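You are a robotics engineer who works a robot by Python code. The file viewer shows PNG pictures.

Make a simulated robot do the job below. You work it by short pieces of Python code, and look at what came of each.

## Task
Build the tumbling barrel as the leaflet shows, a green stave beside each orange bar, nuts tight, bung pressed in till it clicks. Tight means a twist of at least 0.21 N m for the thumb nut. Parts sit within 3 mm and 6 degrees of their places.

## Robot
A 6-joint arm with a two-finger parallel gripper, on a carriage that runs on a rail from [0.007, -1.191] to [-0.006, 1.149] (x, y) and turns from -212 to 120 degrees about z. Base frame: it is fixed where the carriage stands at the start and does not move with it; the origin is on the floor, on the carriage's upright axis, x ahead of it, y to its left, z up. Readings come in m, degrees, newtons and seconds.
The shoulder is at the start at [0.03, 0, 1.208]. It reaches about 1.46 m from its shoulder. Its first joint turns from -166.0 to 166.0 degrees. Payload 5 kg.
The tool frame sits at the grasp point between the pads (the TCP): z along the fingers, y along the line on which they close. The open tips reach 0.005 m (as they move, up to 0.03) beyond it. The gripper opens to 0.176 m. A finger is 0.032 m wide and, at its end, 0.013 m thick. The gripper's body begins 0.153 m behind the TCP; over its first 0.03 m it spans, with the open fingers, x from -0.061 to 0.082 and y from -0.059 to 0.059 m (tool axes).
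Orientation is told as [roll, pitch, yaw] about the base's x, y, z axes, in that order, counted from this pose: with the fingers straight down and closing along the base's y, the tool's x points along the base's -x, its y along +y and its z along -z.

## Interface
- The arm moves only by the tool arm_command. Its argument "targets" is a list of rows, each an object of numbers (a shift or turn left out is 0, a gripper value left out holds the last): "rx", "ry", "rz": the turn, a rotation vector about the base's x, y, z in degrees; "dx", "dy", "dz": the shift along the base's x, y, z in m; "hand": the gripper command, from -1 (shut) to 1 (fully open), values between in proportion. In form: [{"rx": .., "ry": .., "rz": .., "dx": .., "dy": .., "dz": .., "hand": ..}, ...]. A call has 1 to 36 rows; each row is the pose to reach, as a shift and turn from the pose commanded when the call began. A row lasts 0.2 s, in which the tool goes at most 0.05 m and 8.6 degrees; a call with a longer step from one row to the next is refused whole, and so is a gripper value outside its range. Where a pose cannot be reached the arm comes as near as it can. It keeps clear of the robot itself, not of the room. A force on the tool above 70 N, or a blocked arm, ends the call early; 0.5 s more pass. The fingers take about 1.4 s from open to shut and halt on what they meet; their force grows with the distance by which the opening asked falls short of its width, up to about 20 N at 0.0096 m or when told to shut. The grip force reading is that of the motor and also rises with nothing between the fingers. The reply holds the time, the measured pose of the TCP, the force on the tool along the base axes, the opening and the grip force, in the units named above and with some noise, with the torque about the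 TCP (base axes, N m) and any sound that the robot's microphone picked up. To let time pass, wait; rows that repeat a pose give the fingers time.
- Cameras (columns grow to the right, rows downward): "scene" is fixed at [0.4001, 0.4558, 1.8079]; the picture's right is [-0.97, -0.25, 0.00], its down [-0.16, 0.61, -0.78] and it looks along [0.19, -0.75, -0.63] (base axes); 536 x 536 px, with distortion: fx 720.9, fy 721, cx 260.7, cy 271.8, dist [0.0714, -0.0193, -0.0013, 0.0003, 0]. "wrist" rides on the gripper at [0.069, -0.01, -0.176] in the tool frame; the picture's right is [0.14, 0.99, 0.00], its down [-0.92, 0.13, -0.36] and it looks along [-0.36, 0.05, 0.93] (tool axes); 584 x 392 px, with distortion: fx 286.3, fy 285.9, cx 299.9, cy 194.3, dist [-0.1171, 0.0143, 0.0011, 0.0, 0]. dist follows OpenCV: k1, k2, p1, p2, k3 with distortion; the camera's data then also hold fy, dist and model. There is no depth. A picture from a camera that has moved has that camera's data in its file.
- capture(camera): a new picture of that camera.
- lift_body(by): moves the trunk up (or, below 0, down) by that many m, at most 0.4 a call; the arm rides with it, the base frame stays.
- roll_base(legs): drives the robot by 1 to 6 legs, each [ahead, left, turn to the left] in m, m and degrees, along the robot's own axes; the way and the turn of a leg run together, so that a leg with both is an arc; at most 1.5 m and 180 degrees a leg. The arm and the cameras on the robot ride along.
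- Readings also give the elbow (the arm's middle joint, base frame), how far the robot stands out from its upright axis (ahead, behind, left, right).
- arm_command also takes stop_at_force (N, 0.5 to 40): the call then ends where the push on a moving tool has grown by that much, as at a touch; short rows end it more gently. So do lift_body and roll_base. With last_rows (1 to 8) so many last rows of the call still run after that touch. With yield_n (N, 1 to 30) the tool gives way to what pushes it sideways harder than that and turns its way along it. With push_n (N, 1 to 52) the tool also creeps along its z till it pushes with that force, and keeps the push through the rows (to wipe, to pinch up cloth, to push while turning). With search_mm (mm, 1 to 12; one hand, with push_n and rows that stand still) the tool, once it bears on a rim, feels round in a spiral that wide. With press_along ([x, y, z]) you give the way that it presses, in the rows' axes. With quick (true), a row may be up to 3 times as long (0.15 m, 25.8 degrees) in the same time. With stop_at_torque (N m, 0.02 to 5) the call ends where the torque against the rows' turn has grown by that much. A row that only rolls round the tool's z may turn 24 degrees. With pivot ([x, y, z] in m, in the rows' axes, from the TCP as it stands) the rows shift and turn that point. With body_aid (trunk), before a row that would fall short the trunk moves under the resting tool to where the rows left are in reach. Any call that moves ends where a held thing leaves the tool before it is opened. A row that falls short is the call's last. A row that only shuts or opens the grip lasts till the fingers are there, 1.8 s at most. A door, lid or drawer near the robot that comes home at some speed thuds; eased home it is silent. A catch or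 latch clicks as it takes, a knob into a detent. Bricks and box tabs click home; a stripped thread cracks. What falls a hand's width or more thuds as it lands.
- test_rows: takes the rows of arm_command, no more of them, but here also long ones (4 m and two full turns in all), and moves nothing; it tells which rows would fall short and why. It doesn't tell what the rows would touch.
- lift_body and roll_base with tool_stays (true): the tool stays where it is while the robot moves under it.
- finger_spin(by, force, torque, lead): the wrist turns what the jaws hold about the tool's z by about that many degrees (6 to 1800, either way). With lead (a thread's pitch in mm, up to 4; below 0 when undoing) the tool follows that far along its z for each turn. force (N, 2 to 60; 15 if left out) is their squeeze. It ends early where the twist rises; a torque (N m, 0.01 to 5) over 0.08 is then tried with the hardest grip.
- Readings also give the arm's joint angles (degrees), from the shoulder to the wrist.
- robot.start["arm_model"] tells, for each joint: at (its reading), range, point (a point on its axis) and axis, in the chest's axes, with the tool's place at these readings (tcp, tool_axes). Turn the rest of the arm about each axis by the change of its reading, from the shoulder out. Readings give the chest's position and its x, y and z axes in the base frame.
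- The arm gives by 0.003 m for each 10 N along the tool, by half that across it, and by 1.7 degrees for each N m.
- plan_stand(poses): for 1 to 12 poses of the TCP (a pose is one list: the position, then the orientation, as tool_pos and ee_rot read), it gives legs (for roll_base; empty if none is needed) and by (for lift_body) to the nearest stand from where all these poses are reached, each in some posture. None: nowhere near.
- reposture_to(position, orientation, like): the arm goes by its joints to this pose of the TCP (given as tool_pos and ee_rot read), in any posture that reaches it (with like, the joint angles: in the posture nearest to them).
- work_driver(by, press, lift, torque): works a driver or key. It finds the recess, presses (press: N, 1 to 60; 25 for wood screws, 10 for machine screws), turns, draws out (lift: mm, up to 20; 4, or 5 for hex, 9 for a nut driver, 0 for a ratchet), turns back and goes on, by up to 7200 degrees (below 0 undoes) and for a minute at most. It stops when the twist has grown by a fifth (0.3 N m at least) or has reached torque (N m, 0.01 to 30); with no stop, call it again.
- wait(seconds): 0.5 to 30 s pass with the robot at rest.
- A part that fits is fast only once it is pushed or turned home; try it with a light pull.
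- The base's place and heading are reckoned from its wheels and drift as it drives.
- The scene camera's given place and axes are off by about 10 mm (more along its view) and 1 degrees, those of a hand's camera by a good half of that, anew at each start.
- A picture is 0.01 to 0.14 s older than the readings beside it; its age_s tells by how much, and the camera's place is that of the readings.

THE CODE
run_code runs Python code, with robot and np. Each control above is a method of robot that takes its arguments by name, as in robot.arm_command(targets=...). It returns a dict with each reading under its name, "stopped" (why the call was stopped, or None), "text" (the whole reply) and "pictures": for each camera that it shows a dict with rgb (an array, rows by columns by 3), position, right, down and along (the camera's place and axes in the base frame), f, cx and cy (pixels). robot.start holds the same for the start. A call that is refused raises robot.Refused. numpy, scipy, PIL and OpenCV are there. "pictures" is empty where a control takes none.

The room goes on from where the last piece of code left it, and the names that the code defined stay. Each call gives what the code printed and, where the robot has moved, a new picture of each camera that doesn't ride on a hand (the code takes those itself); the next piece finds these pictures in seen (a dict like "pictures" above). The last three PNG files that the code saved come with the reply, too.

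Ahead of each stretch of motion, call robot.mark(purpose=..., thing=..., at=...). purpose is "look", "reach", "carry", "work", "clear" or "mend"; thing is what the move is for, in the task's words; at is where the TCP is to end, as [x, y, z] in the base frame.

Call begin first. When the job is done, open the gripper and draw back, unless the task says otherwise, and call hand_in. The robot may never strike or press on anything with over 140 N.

Request:
begin()

```text
The code runs in /workdir/runs/start0.
t: 0.0
tool_pos: [0.3691, -0.6952, 1.1581]
ee_rot: [0.0, 0.0, 0.1]
force: [-0.5, 0.1, 0.2]
wrist_torque: [0.02, 0.02, 0.0]
opening: 0.176
finger_force: 0.0
joint angles: [64.0, 31.1, 0.0, 96.4, 0.0, 52.5, -64.0]
elbow: [0.1947, -0.3389, 1.7413]
trunk travel left (down, up): [-0.175, 0.175]
robot x, y, heading: [0.001, 0.0019, -0.0]
stands out: [0.435, 0.247, 1.38, 1.421]
chest position: [0.0009, 0.001, 1.2091]
chest axes: [[1.0, 0.0, 0.0], [0.0, 1.0, 0.0], [0.0, 0.0, 1.0]]
at 0 s; pictures: scene
```

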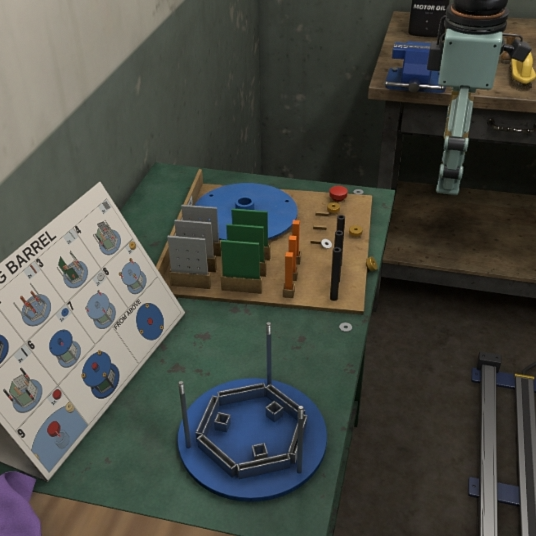

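```python
from PIL import Image
import cv2, json
print({k:v for k,v in robot.start.items() if k not in ('pictures','text')})
s=robot.capture(camera='scene'); w=robot.capture(camera='wrist')
print(s['text']); 
for k,v in s['pictures']['scene'].items():
    if k!='rgb': print(k,v)
for k,v in w['pictures']['wrist'].items():
    if k!='rgb': print(k,v)
Image.fromarray(s['pictures']['scene']['rgb']).resize((1608,1608),Image.LANCZOS).save('s.png')
Image.fromarray(w['pictures']['wrist']['rgb']).resize((1168,784),Image.LANCZOS).save('w.png')
```

```text
{'stopped': None, 't': 0.0, 'tool_pos': [0.3691, -0.6952, 1.1581], 'ee_rot': [0.0, 0.0, 0.1], 'force': [-0.5, 0.1, 0.2], 'wrist_torque': [0.02, 0.02, 0.0], 'opening': 0.176, 'finger_force': 0.0, 'joint angles': [64.0, 31.1, 0.0, 96.4, 0.0, 52.5, -64.0], 'elbow': [0.1947, -0.3389, 1.7413], 'trunk travel left (down, up)': [-0.175, 0.175], 'robot x, y, heading': [0.001, 0.0019, -0.0], 'stands out': [0.435, 0.247, 1.38, 1.421], 'chest position': [0.0009, 0.001, 1.2091], 'chest axes': [[1.0, 0.0, 0.0], [0.0, 1.0, 0.0], [0.0, 0.0, 1.0]], 'arm_model': {'at': [63.96, 31.06, 0.0, 96.4, 0.0, 52.54, -63.96], 'range': [[-164.0, 164.0], [-84.0, 118.0], [0.0, 0.0], [2.0, 147.0], [-164.0, 164.0], [-115.0, 115.0], [-172.0, 172.0]], 'point': [[0.03, 0.0, -0.178], [0.03, 0.0, 0.0], [0.0742, -0.0903, 0.1669], [0.1941, -0.3358, 0.5332], [0.2586, -0.4677, 0.4774], [0.37, -0.6958, 0.2829], [0.37, -0.6958, 0.2129]], 'axis': [[0.0, 0.0, -1.0], [0.8985, 0.4391, 0.0], [0.0, 0.0, 0.0], [0.8985, 0.4391, 0.0], [0.3485, -0.7132, -0.6082], [0.8984, 0.4391, -0.0001], [-0.0001, 0.0, -1.0]], 'slides': [False, False, False, False, False, False, False], 'tcp': [0.37, -0.6958, -0.0501], 'tool_axes': [[-1.0, -0.0001, 0.0001], [-0.0001, 1.0, 0.0], [-0.0001, 0.0, -1.0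]]}}
taken
position [0.4001 0.4558 1.8079]
right [-0.9681 -0.2504  0.    ]
down [-0.1577  0.6096 -0.7769]
along [ 0.1946 -0.7521 -0.6296]
f 720.9
cx 260.7
cy 271.8
fy 721.0
dist [ 0.0714 -0.0193 -0.0013  0.0003  0.    ]
model radial
age_s 0.098
position [ 0.3    -0.7063  1.3338]
right [-1.393e-01  9.903e-01  4.000e-04]
down [0.9228 0.1296 0.3629]
along [ 0.3593  0.0509 -0.9319]
f 286.3
cx 299.9
cy 194.3
fy 285.9
dist [-0.1171  0.0143  0.0011  0.      0.    ]
model radial
age_s 0.086
at 0 s; pictures: s.png, w.png
```

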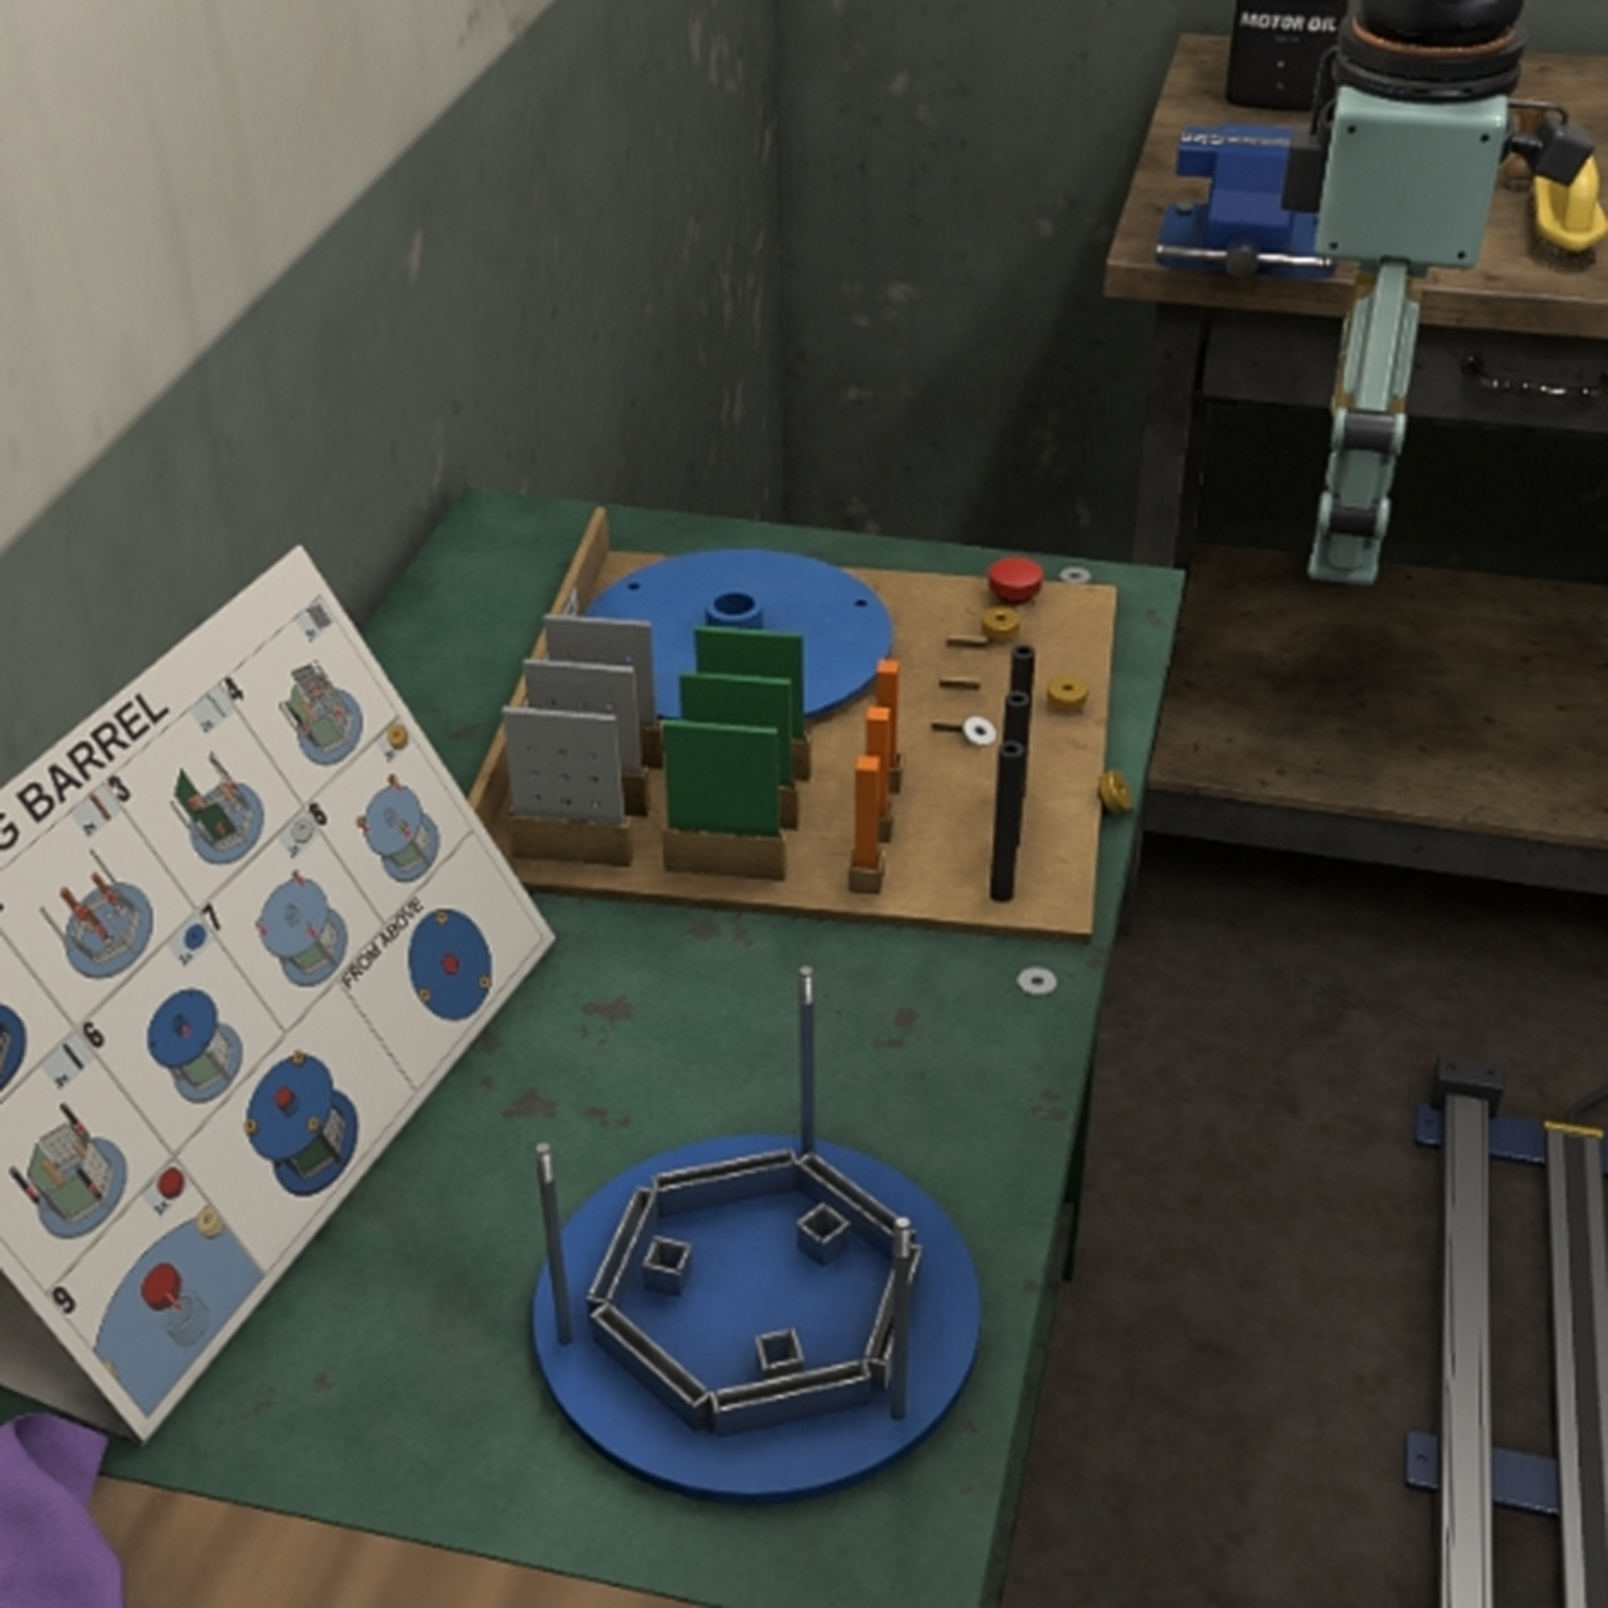

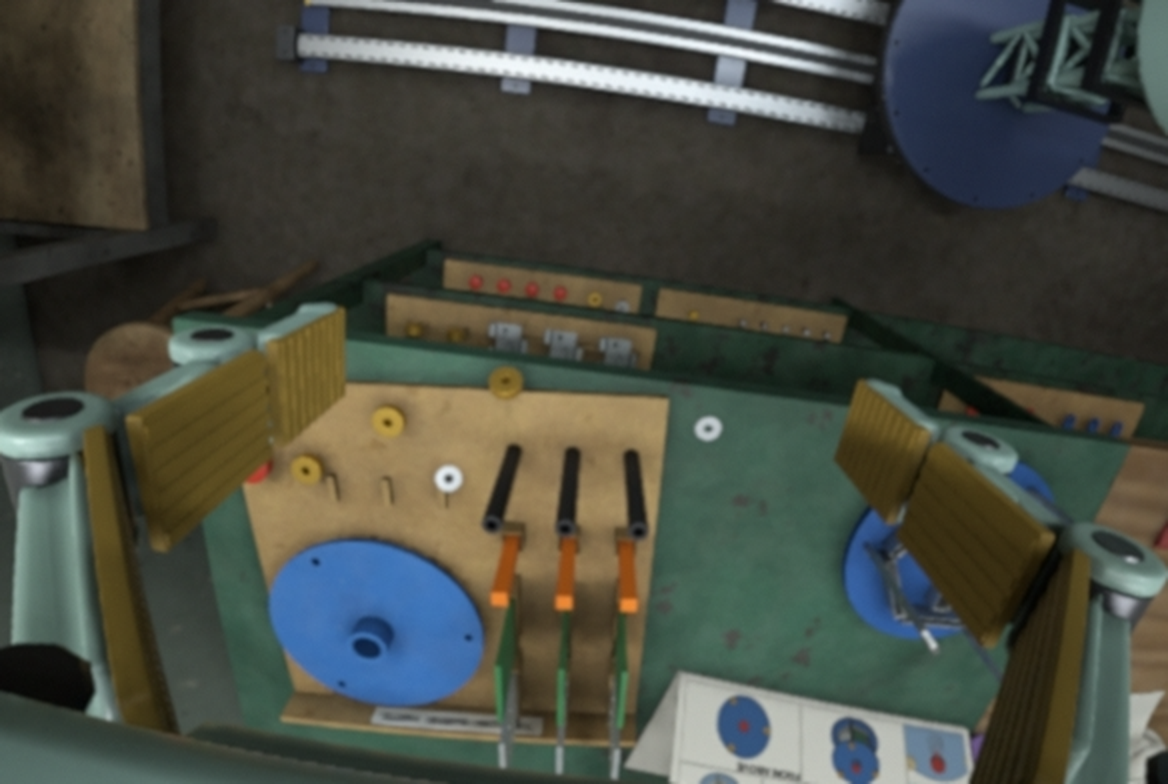

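```python
def grab(cam,n=6):
    ims=[];p=None
    for i in range(n):
        p=robot.capture(camera=cam)['pictures'][cam]; ims.append(p['rgb'].astype(np.float32))
    p=dict(p); p['rgb']=np.clip(np.mean(ims,0),0,255).astype(np.uint8); p['f32']=np.mean(ims,0)
    return p
def crop(p,box,sc,name,gain=1.0):
    im=p['f32'] if 'f32' in p else p['rgb'].astype(np.float32)
    x0,y0,x1,y1=box
    c=im[y0:y1,x0:x1]*gain
    c=cv2.resize(c,None,fx=sc,fy=sc,interpolation=cv2.INTER_CUBIC)
    Image.fromarray(np.clip(c,0,255).astype(np.uint8)).save(name)
S0=grab('scene',12); W0=grab('wrist',8)
crop(S0,(0,170,200,490),5,'a.png',1.3)
crop(S0,(150,155,400,345),6,'b.png',1.3)
crop(S0,(165,310,340,510),7,'c.png',1.3)
```

```text
at 0 s; pictures: a.png, b.png, c.png
```

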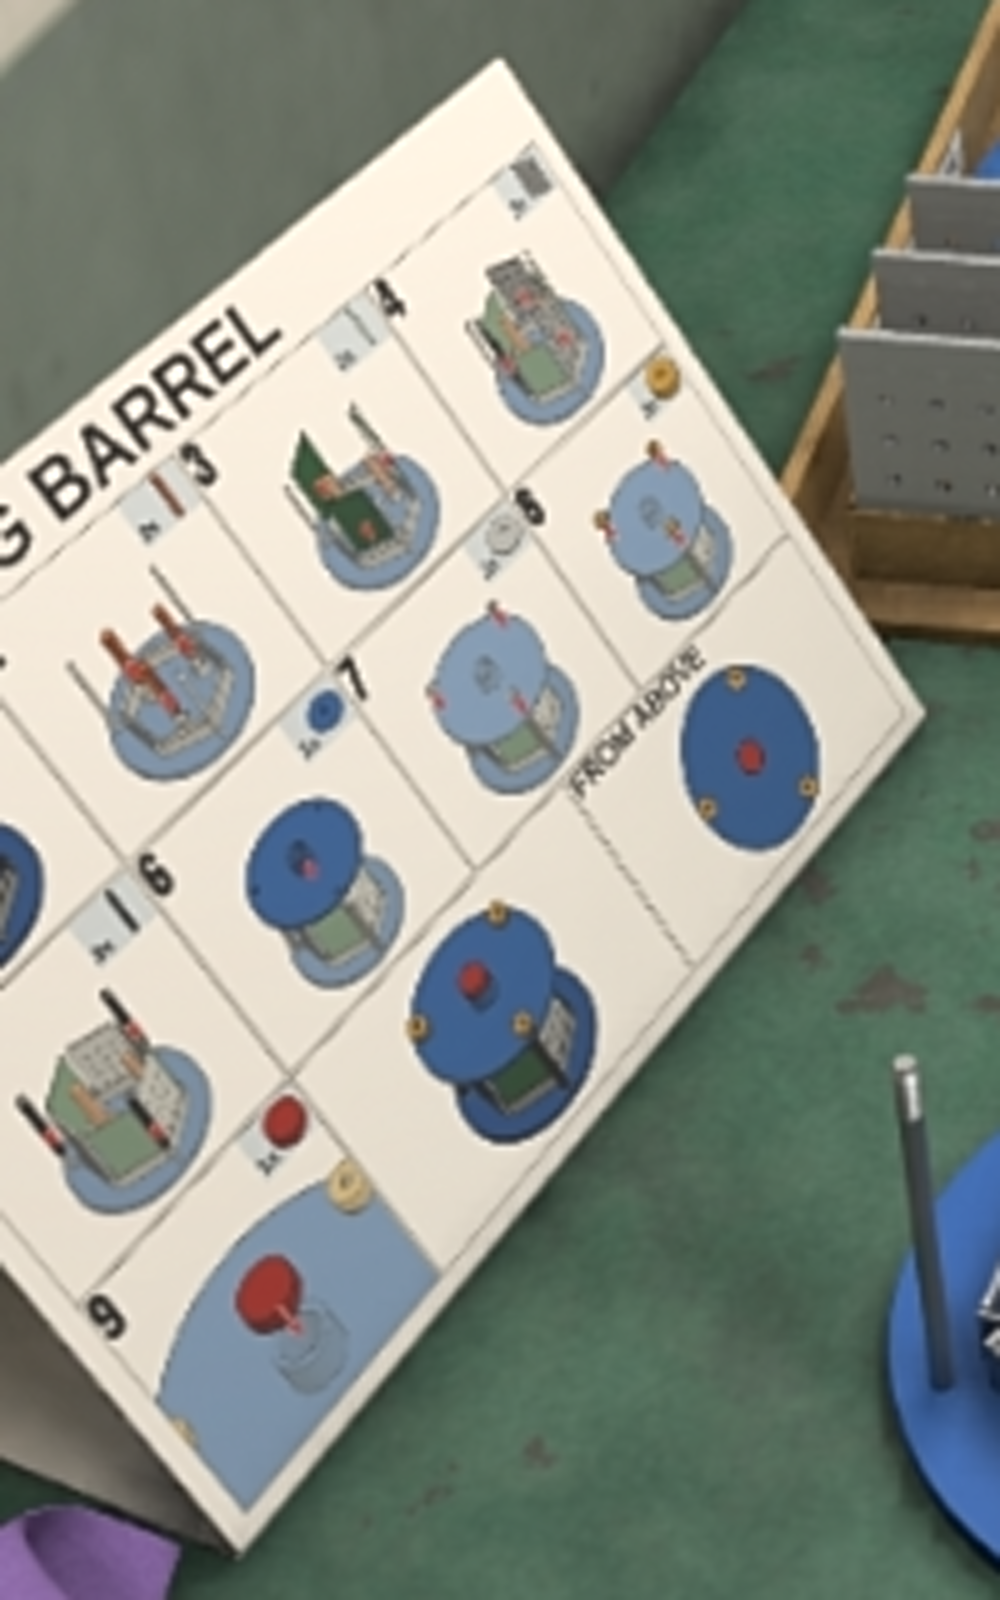

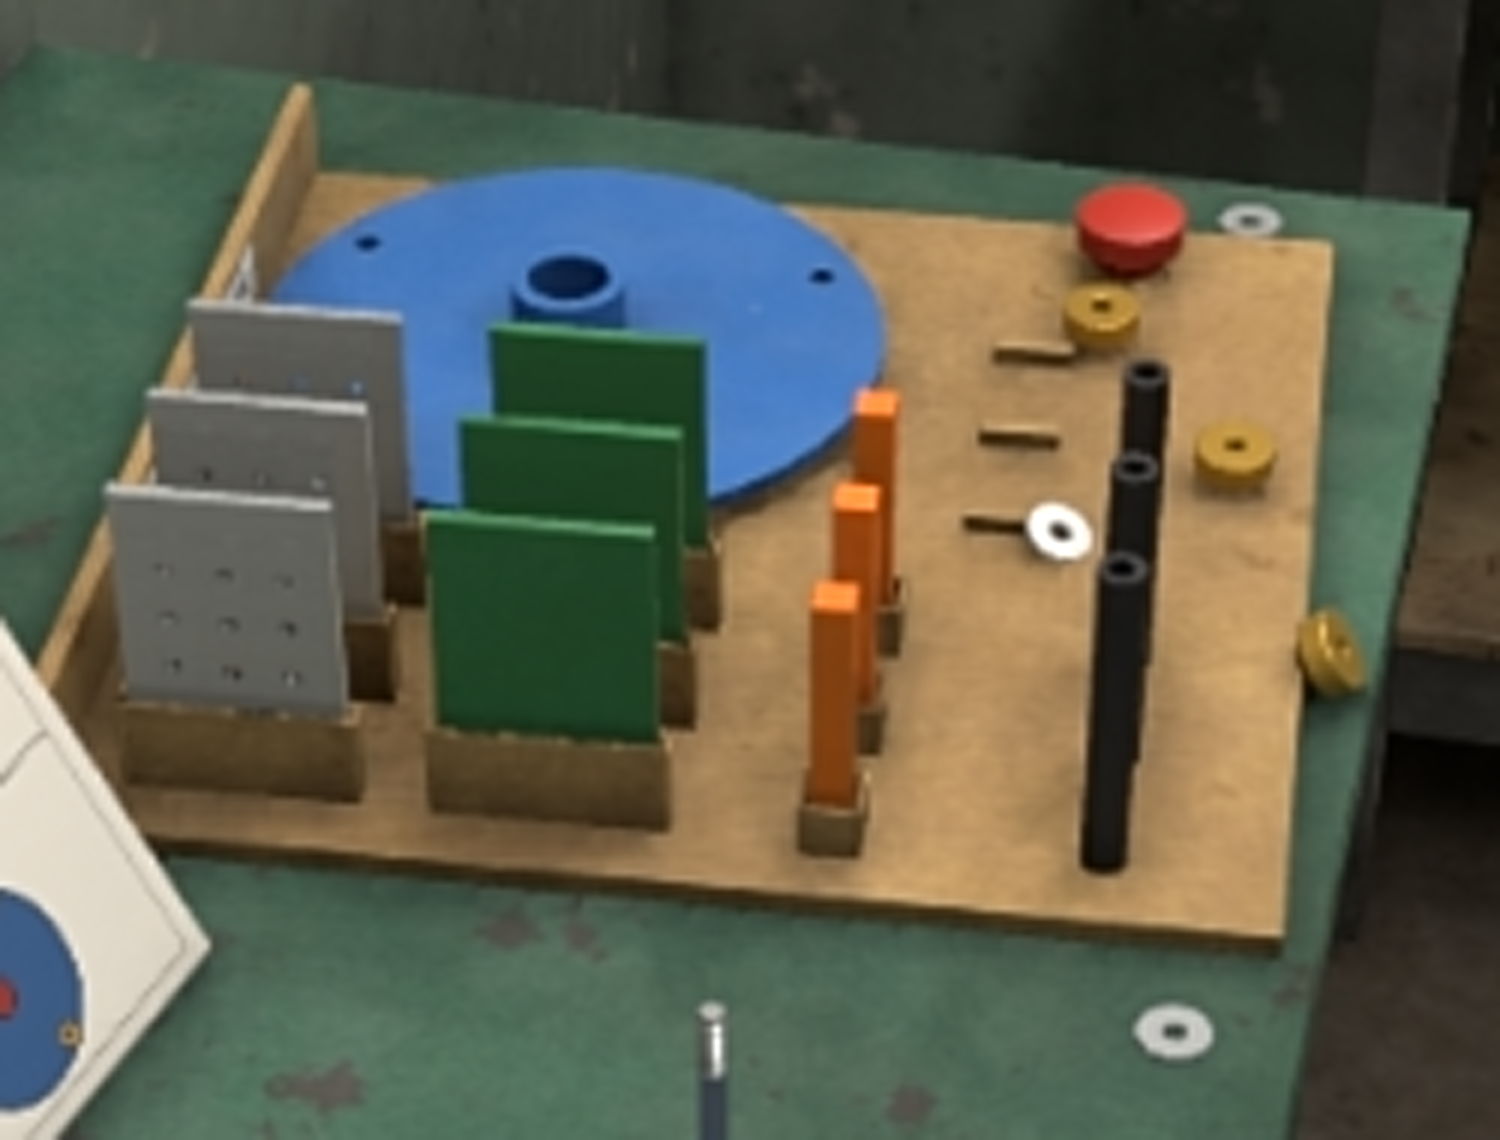

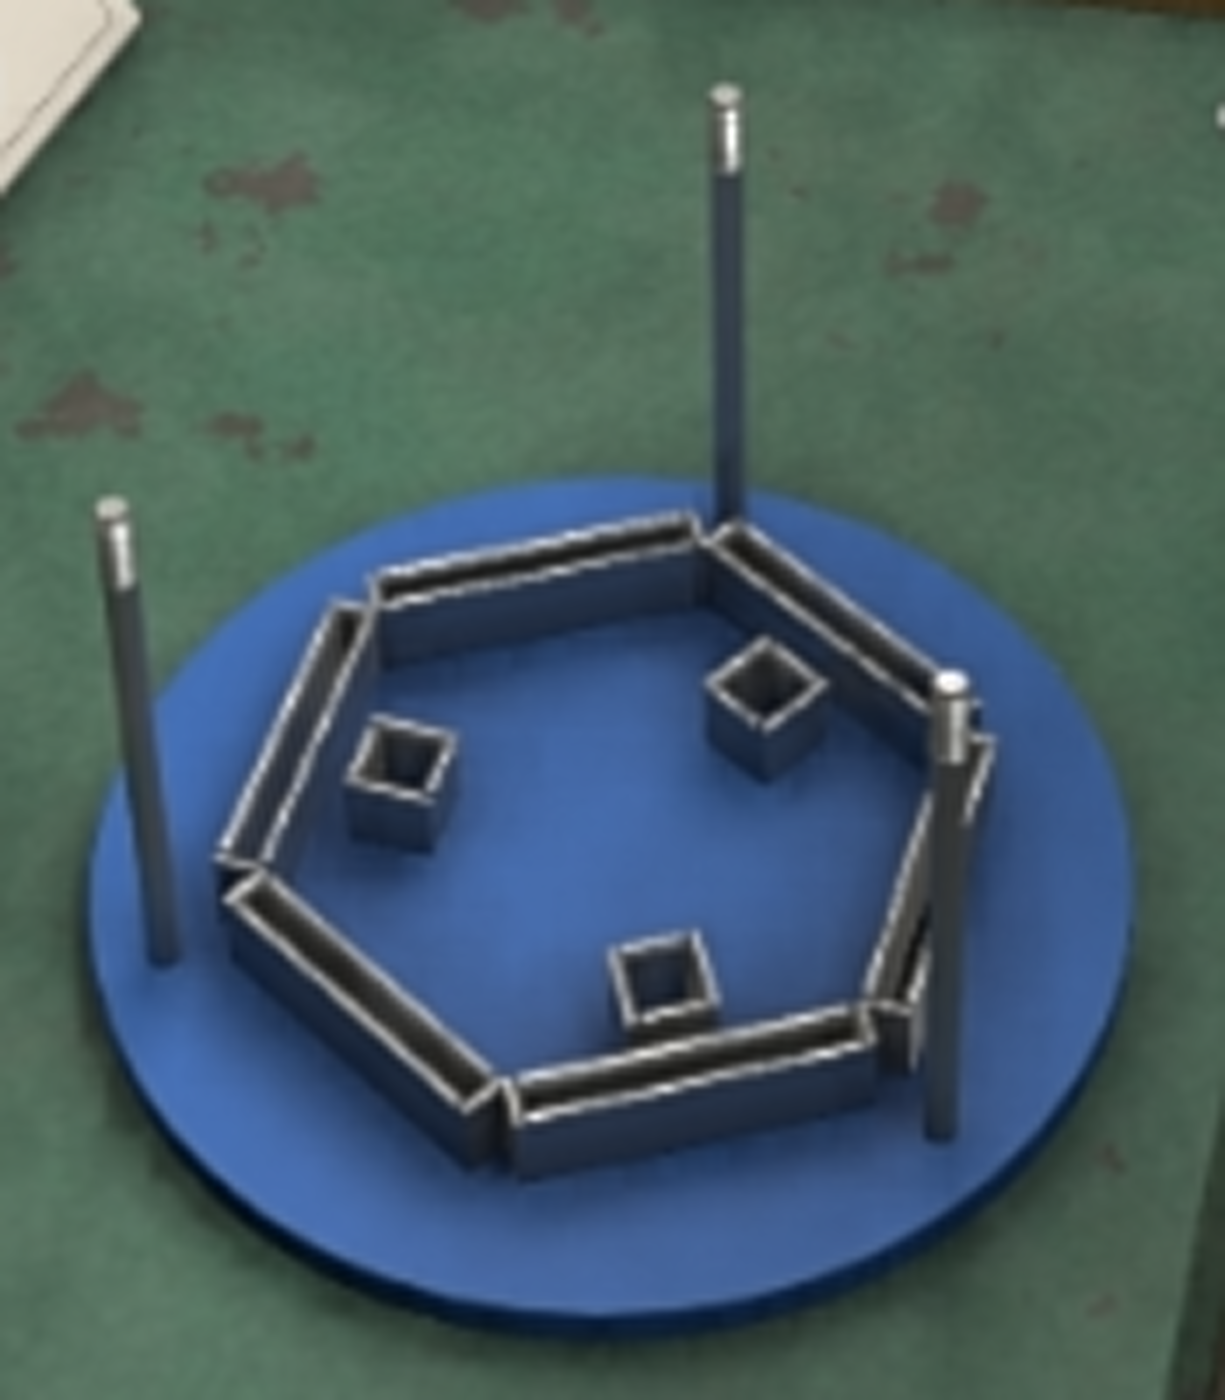

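```python
from scipy.spatial.transform import Rotation as Rot
from scipy.optimize import least_squares
np.set_printoptions(precision=4,suppress=True,linewidth=160)
def K(p): return np.array([[p['f'],0,p['cx']],[0,p['fy'],p['cy']],[0,0,1.]])
def Rc(p):
    R=np.array([p['right'],p['down'],p['along']],float).T
    u,s_,vt=np.linalg.svd(R); return u@vt
def ray(p,uv):
    x=cv2.undistortPointsIter(np.array(uv,float).reshape(-1,1,2),K(p),np.array(p['dist'],float),None,None,(3,50,1e-9)).reshape(-1,2)
    d=np.c_[x,np.ones(len(x))]@Rc(p).T
    return d/np.linalg.norm(d,axis=1,keepdims=True)
def proj(p,X):
    X=np.array(X,float).reshape(-1,3); c=(X-np.array(p['position']))@Rc(p)
    x=c[:,0]/c[:,2]; y=c[:,1]/c[:,2]; k1,k2,p1,p2,k3=p['dist']; r2=x*x+y*y
    f=1+k1*r2+k2*r2**2+k3*r2**3
    xd=x*f+2*p1*x*y+p2*(r2+2*x*x); yd=y*f+p1*(r2+2*y*y)+2*p2*x*y
    return np.c_[p['f']*xd+p['cx'],p['fy']*yd+p['cy']]
def onz(p,uv,z):
    d=ray(p,uv); o=np.array(p['position']); return o+d*((z-o[2])/d[:,2])[:,None]
def tri(obs):
    A=np.zeros((3,3));b=np.zeros(3);L=[]
    for p,uv in obs:
        d=ray(p,uv)[0];o=np.array(p['position']);M=np.eye(3)-np.outer(d,d);A+=M;b+=M@o;L.append((M,o))
    X=np.linalg.solve(A,b); return X,[round(float(np.linalg.norm(M@(X-o))),4) for M,o in L]
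crop(W0,(110,160,390,392),5,'a.png',1.2)
crop(W0,(170,100,440,200),5,'b.png',1.5)
def sb(u,v): return ((u+.5)/6-.5+150,(v+.5)/6-.5+155)
def wb(u,v): return ((u+.5)/2-.5,(v+.5)/2-.5)
pairs={'washer1':(sb(1174,1031),wb(708,428)),'washer2':(sb(1059,531),wb(448,478)),'nutA':(sb(1236,445),wb(388,421)),'nutB':(sb(1101,306),wb(306,470)),
'tube1':(sb(1123,568),wb(639,531)),'tube3':(sb(1146,375),wb(492,524)),'lid':(sb(568,277),wb(367,647)),'hole':(sb(822,276),wb(315,562)),'hole2':(sb(367,243),wb(341,684)),'corner':(sb(1283,936),wb(668,398)),'bar1':(sb(836,592),wb(629,605))}
for k,(a,b) in pairs.items(): print(k,tri([(S0,a),(W0,b)]))
```

```text
washer1 (array([ 0.5038, -0.5732,  0.8487]), [0.0076, 0.0076])
washer2 (array([ 0.5834, -0.8082,  0.8654]), [0.0059, 0.0059])
nutA (array([ 0.5275, -0.8622,  0.8757]), [0.0054, 0.0054])
nutB (array([ 0.5911, -0.9416,  0.8753]), [0.0048, 0.0048])
tube1 (array([ 0.5385, -0.6416,  0.9789]), [0.0055, 0.0055])
tube3 (array([ 0.5486, -0.7495,  0.9788]), [0.0049, 0.0049])
lid (array([ 0.7873, -0.8826,  0.8941]), [0.0042, 0.0042])
hole (array([ 0.7012, -0.9411,  0.8722]), [0.0051, 0.0051])
hole2 (array([ 0.8834, -0.9271,  0.8672]), [0.0054, 0.0054])
corner (array([ 0.4758, -0.6175,  0.8574]), [0.0076, 0.0076])
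bar1 (array([ 0.6286, -0.6336,  0.9579]), [0.005, 0.005])
at 0 s; pictures: a.png, b.png
```

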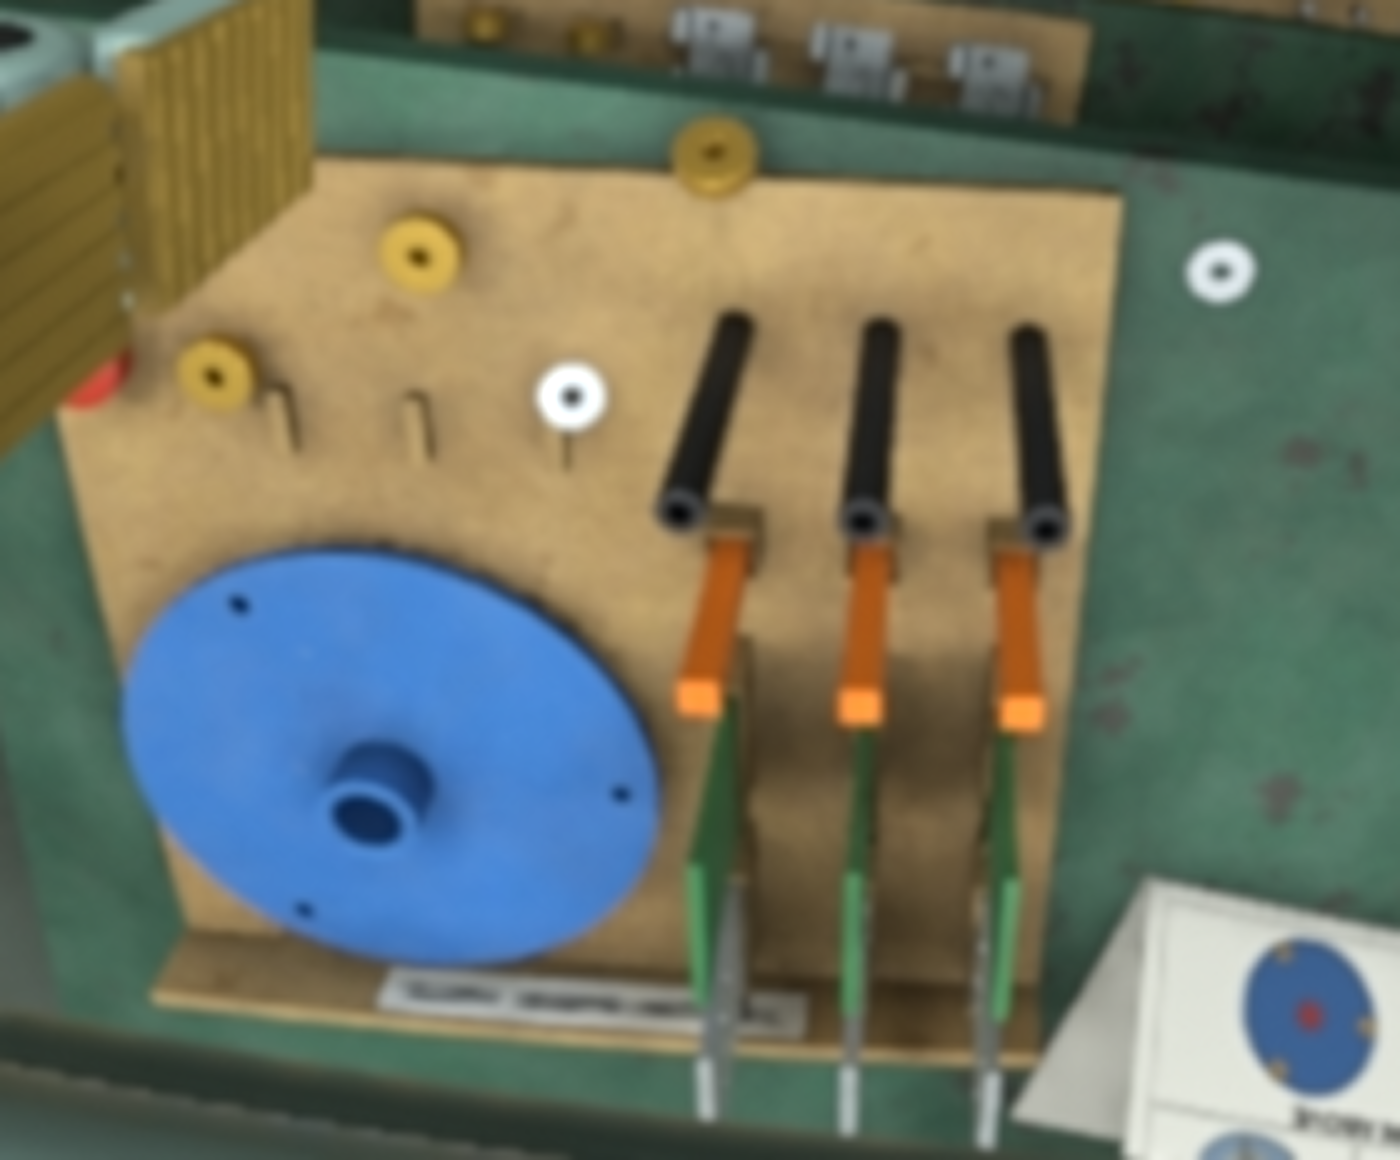

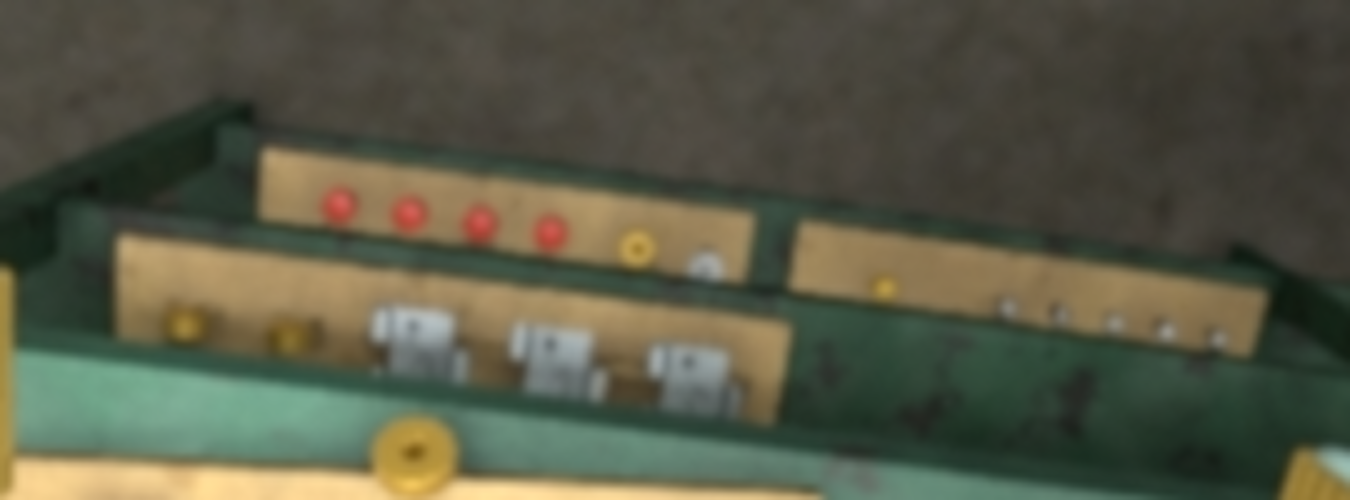

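```python
def sc_(u,v): return ((u+.5)/7-.5+165,(v+.5)/7-.5+310)
print('leaf',onz(S0,[(184.5,313),(47.5,480)],0.85))
print('rod feet',onz(S0,[sc_(165,958),sc_(940,1132),sc_(731,560)],0.86))
for z in (0.99,1.0,1.01): print('rod tops',z,onz(S0,[sc_(112,508),sc_(952,683),sc_(726,96)],z))
print('sockets',onz(S0,[sc_(402,758),sc_(765,683),sc_(664,978)],0.885))
r=robot.capture(camera='wrist'); print(r.keys())
print([m for m in dir(robot) if not m.startswith('_')])
```

```text
leaf [[ 0.8092 -0.5261  0.85  ]
 [ 0.8869 -0.1115  0.85  ]]
rod feet [[ 0.6943 -0.217   0.86  ]
 [ 0.5126 -0.2154  0.86  ]
 [ 0.5978 -0.3658  0.86  ]]
rod tops 0.99 [[ 0.7038 -0.2341  0.99  ]
 [ 0.5179 -0.2319  0.99  ]
 [ 0.6068 -0.3933  0.99  ]]
rod tops 1.0 [[ 0.7001 -0.2257  1.    ]
 [ 0.5164 -0.2235  1.    ]
 [ 0.6043 -0.3829  1.    ]]
rod tops 1.01 [[ 0.6964 -0.2172  1.01  ]
 [ 0.515  -0.215   1.01  ]
 [ 0.6017 -0.3725  1.01  ]]
sockets [[ 0.6518 -0.2663  0.885 ]
 [ 0.5756 -0.3091  0.885 ]
 [ 0.5774 -0.2217  0.885 ]]
dict_keys(['stopped', 'text', 'taken', 'pictures'])
['Refused', 'start']
at 0 s; pictures: none, as the robot has not moved
```

```python
R0=np.diag([-1.,1,-1])
def Rtool(rpy): return Rot.from_euler('xyz',rpy,degrees=True).as_matrix()@R0
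def yawR(y): return Rtool([0,0,y])
ST={'last':robot.start,'hand':1.0}
ST['p']=np.array(robot.start['tool_pos']); ST['R']=Rtool(robot.start['ee_rot'])
LOG=[]
def show(r,full=False):
    if full: print(r['text']); return
    print('t',r.get('t'),'pos',r['tool_pos'],'rot',r['ee_rot'],'F',r['force'],'T',r['wrist_torque'],'open',r['opening'],'ff',r['finger_force'],'J',r.get('joint angles'),'stop',r['stopped'])
    ex={k:v for k,v in r.items() if k not in ('t','tool_pos','ee_rot','force','wrist_torque','opening','finger_force','joint angles','stopped','text','pictures','elbow','trunk travel left (down, up)','robot x, y, heading','stands out','chest position','chest axes')}
    if ex: print('   ',ex)
def hv(op): return float(np.clip(op/0.176*2-1,-1,1))
def mkrows(poses,hands=None):
    rows=[]
    for i,(p,R) in enumerate(poses):
        d=np.array(p)-ST['p']; rv=Rot.from_matrix(R@ST['R'].T).as_rotvec(degrees=True)
        row=dict(dx=float(d[0]),dy=float(d[1]),dz=float(d[2]),rx=float(rv[0]),ry=float(rv[1]),rz=float(rv[2]))
        if hands is not None and hands[i] is not None: row['hand']=float(hands[i])
        rows.append(row)
    return rows
def path(wps,vmax=0.042,wmax=7.5,blend=0.03,nmin=2):
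    """wps: list of (p,R); corners rounded, eased at both ends"""
    P=[ST['p']]+[np.array(w[0],float) for w in wps]; Rs=[ST['R']]+[w[1] for w in wps]
    # dense polyline in (p, rotation param)
    dens=[];
    for i in range(len(P)-1):
        rv=Rot.from_matrix(Rs[i+1]@Rs[i].T).as_rotvec()
        L=max(np.linalg.norm(P[i+1]-P[i])/vmax,np.degrees(np.linalg.norm(rv))/wmax,1e-3)
        n=max(2,int(L*40))
        for k in range(n): dens.append(np.r_[P[i]+(P[i+1]-P[i])*k/n,i+k/n])
    dens.append(np.r_[P[-1],len(P)-1]); dens=np.array(dens)
    h=int(blend/vmax*40)
    if h>0 and len(wps)>1:
        out=dens.copy()
        for i in range(len(dens)):
            hh=min(h,i,len(dens)-1-i); out[i]=dens[i-hh:i+hh+1].mean(0)
        dens=out
    Ltot=len(dens)/40.
    n=max(nmin,int(np.ceil(Ltot+1.5)))
    w=np.ones(n)
    if n>=4: w[0]=w[-1]=0.4; w[1]=w[-2]=0.85
    elif n==3: w[0]=w[-1]=0.6
    s=np.cumsum(w)/w.sum()*(len(dens)-1)
    out=[]
    for x in s:
        i=min(int(x),len(dens)-2); q=dens[i]+(dens[i+1]-dens[i])*(x-i)
        j=min(int(q[3]),len(P)-2); rv=Rot.from_matrix(Rs[j+1]@Rs[j].T).as_rotvec()
        out.append((q[:3],Rot.from_rotvec(rv*(q[3]-j)).as_matrix()@Rs[j]))
    out[-1]=(P[-1],Rs[-1])
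    return out
def send(poses,hands=None,quiet=False,**kw):
    r=robot.arm_command(targets=mkrows(poses,hands),**kw)
    if hands is not None:
        hs=[h for h in hands if h is not None]
        if hs: ST['hand']=hs[-1]
    if r['stopped'] or any(k in kw for k in ('push_n','yield_n','search_mm')):
        ST['p']=np.array(r['tool_pos']); ST['R']=Rtool(r['ee_rot']) if 'yield_n' in kw else poses[-1][1]
    else: ST['p']=np.array(poses[-1][0]); ST['R']=poses[-1][1]
    ST['last']=r; LOG.append((ST['p'].copy(),ST['R'].copy(),{k:v for k,v in r.items() if k!='pictures'}))
    if not quiet: show(r); print('    err mm',(np.array(r['tool_pos'])-ST['p'])*1000)
    return r
def go(wps,op=None,op_at=0,vmax=0.042,wmax=7.5,blend=0.03,nmin=2,**kw):
    ps=path(wps,vmax,wmax,blend,nmin); hands=None
    if op is not None:
        hands=[None]*len(ps); k=int(op_at*(len(ps)-1))
        for i in range(k,len(ps)): hands[i]=hv(op)
    return send(ps,hands,**kw)
V={}
def look(name,n=6):
    p=grab('wrist',n); p['tp']=np.array(ST['last']['tool_pos']); p['tR']=Rtool(ST['last']['ee_rot']); p['op']=ST['last']['opening']; p['cp']=ST['p'].copy(); p['cR']=ST['R'].copy(); V[name]=p; return p
W0['tp']=np.array(robot.start['tool_pos']); W0['tR']=Rtool(robot.start['ee_rot']); W0['op']=0.176; V['w0']=W0
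robot.mark(purpose='look',thing='leaflet and base plate',at=[0.66,-0.27,1.16])
r=go([([0.66,-0.27,1.16],yawR(0))])
print(r['text']); print(r['pictures'].keys())
p=look('w1',8); crop(p,(0,0,584,392),3,'a.png',1.1)
```

```text
t 3.4 pos [0.6591, -0.2703, 1.1596] rot [-0.4, 0.2, 0.1] F [0.6, -0.5, 0.4] T [0.09, -0.03, 0.03] open 0.176 ff 0.1 J [23.1, 24.5, 0.0, 108.4, -0.5, 47.2, -22.8] stop None
    {"joints allow a turn about the tool's z of": [190.0, -150.0]}
    err mm [-0.9 -0.3 -0.4]
t: 3.4
tool_pos: [0.6591, -0.2703, 1.1596]
ee_rot: [-0.4, 0.2, 0.1]
force: [0.6, -0.5, 0.4]
wrist_torque: [0.09, -0.03, 0.03]
opening: 0.176
finger_force: 0.1
joint angles: [23.1, 24.5, 0.0, 108.4, -0.5, 47.2, -22.8]
elbow: [0.3144, -0.122, 1.7772]
joints allow a turn about the tool's z of: [190.0, -150.0]
trunk travel left (down, up): [-0.175, 0.175]
robot x, y, heading: [0.001, 0.0019, -0.0]
stands out: [0.73, 0.247, 1.38, 1.421]
chest position: [0.0008, 0.0008, 1.2091]
chest axes: [[1.0, -0.0001, 0.0001], [0.0001, 1.0, 0.0002], [-0.0001, -0.0002, 1.0]]
dict_keys([])
at 3 s; pictures: scene, a.png
```

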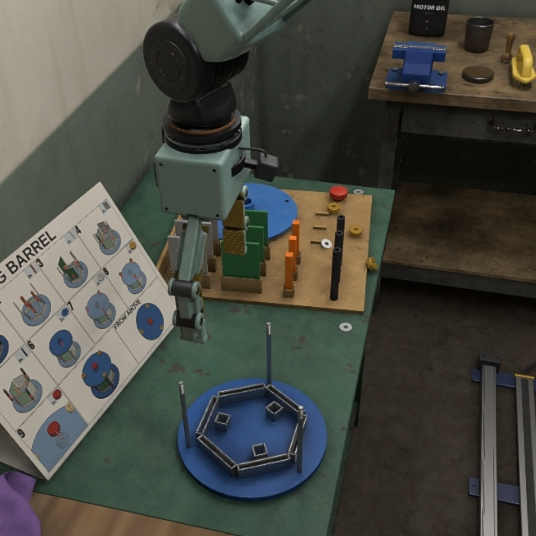

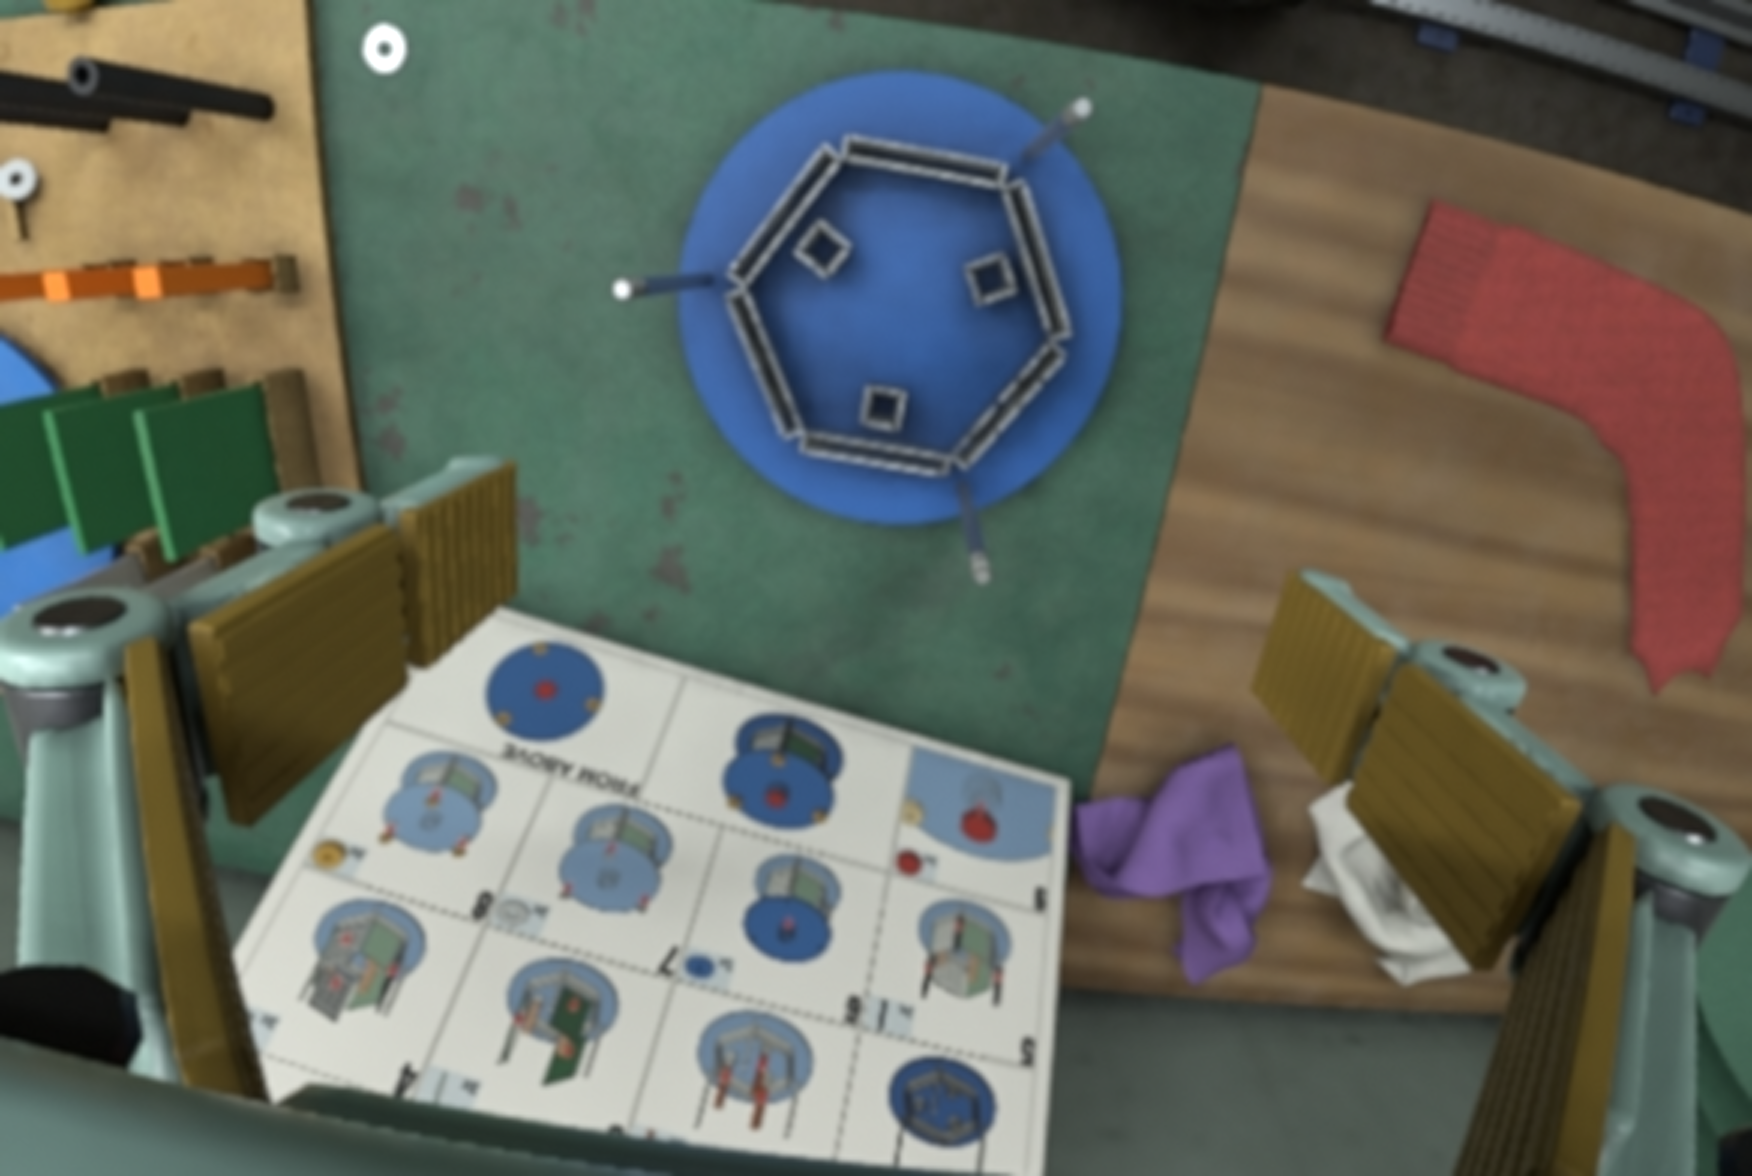

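```python
p=V['w1']; S1=grab('scene',8)
im=p['f32'][195:392,70:365]; im=cv2.resize(im,None,fx=5,fy=5,interpolation=cv2.INTER_CUBIC)[::-1,::-1]
bl=cv2.GaussianBlur(im,(0,0),5); Image.fromarray(np.clip((im+1.2*(im-bl))*1.1,0,255).astype(np.uint8)).save('a.png')
crop(p,(195,15,385,205),7,'b.png',1.3)
crop(S1,(140,60,300,360),5,'c.png',1.3)
def w3(u,v): return ((u+.5)/3-.5,(v+.5)/3-.5)
def w5(u,v): return ((u+.5)/5-.5+110,(v+.5)/5-.5+160)
pr={'washer1':(w5(1220,271),w3(384,48)),'washer2':(w5(572,396),w3(16,179)),'tube1':(w5(1045,527),w3(82,75)),'bar1':(w5(1022,712),w3(147,282)),'bar2':(w5(860,706),w3(57,286)),'leaf':(w5(1147,877),w3(500,606)),'dot':(w5(1309,1016),w3(546,690))}
for k,(a,b) in pr.items(): print(k,tri([(W0,a),(p,b)]))
```

```text
washer1 (array([ 0.5115, -0.573 ,  0.8463]), [0.0017, 0.0017])
washer2 (array([ 0.5915, -0.8103,  0.8594]), [0.0022, 0.0022])
tube1 (array([ 0.5467, -0.6421,  0.9734]), [0.0016, 0.0016])
bar1 (array([ 0.6359, -0.6336,  0.9537]), [0.0019, 0.0019])
bar2 (array([ 0.6412, -0.6883,  0.9531]), [0.0022, 0.0022])
leaf (array([ 0.8503, -0.5259,  0.8146]), [0.0084, 0.0084])
dot (array([ 0.8598, -0.46  ,  0.8889]), [0.0019, 0.0019])
at 3 s; pictures: a.png, b.png, c.png
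```

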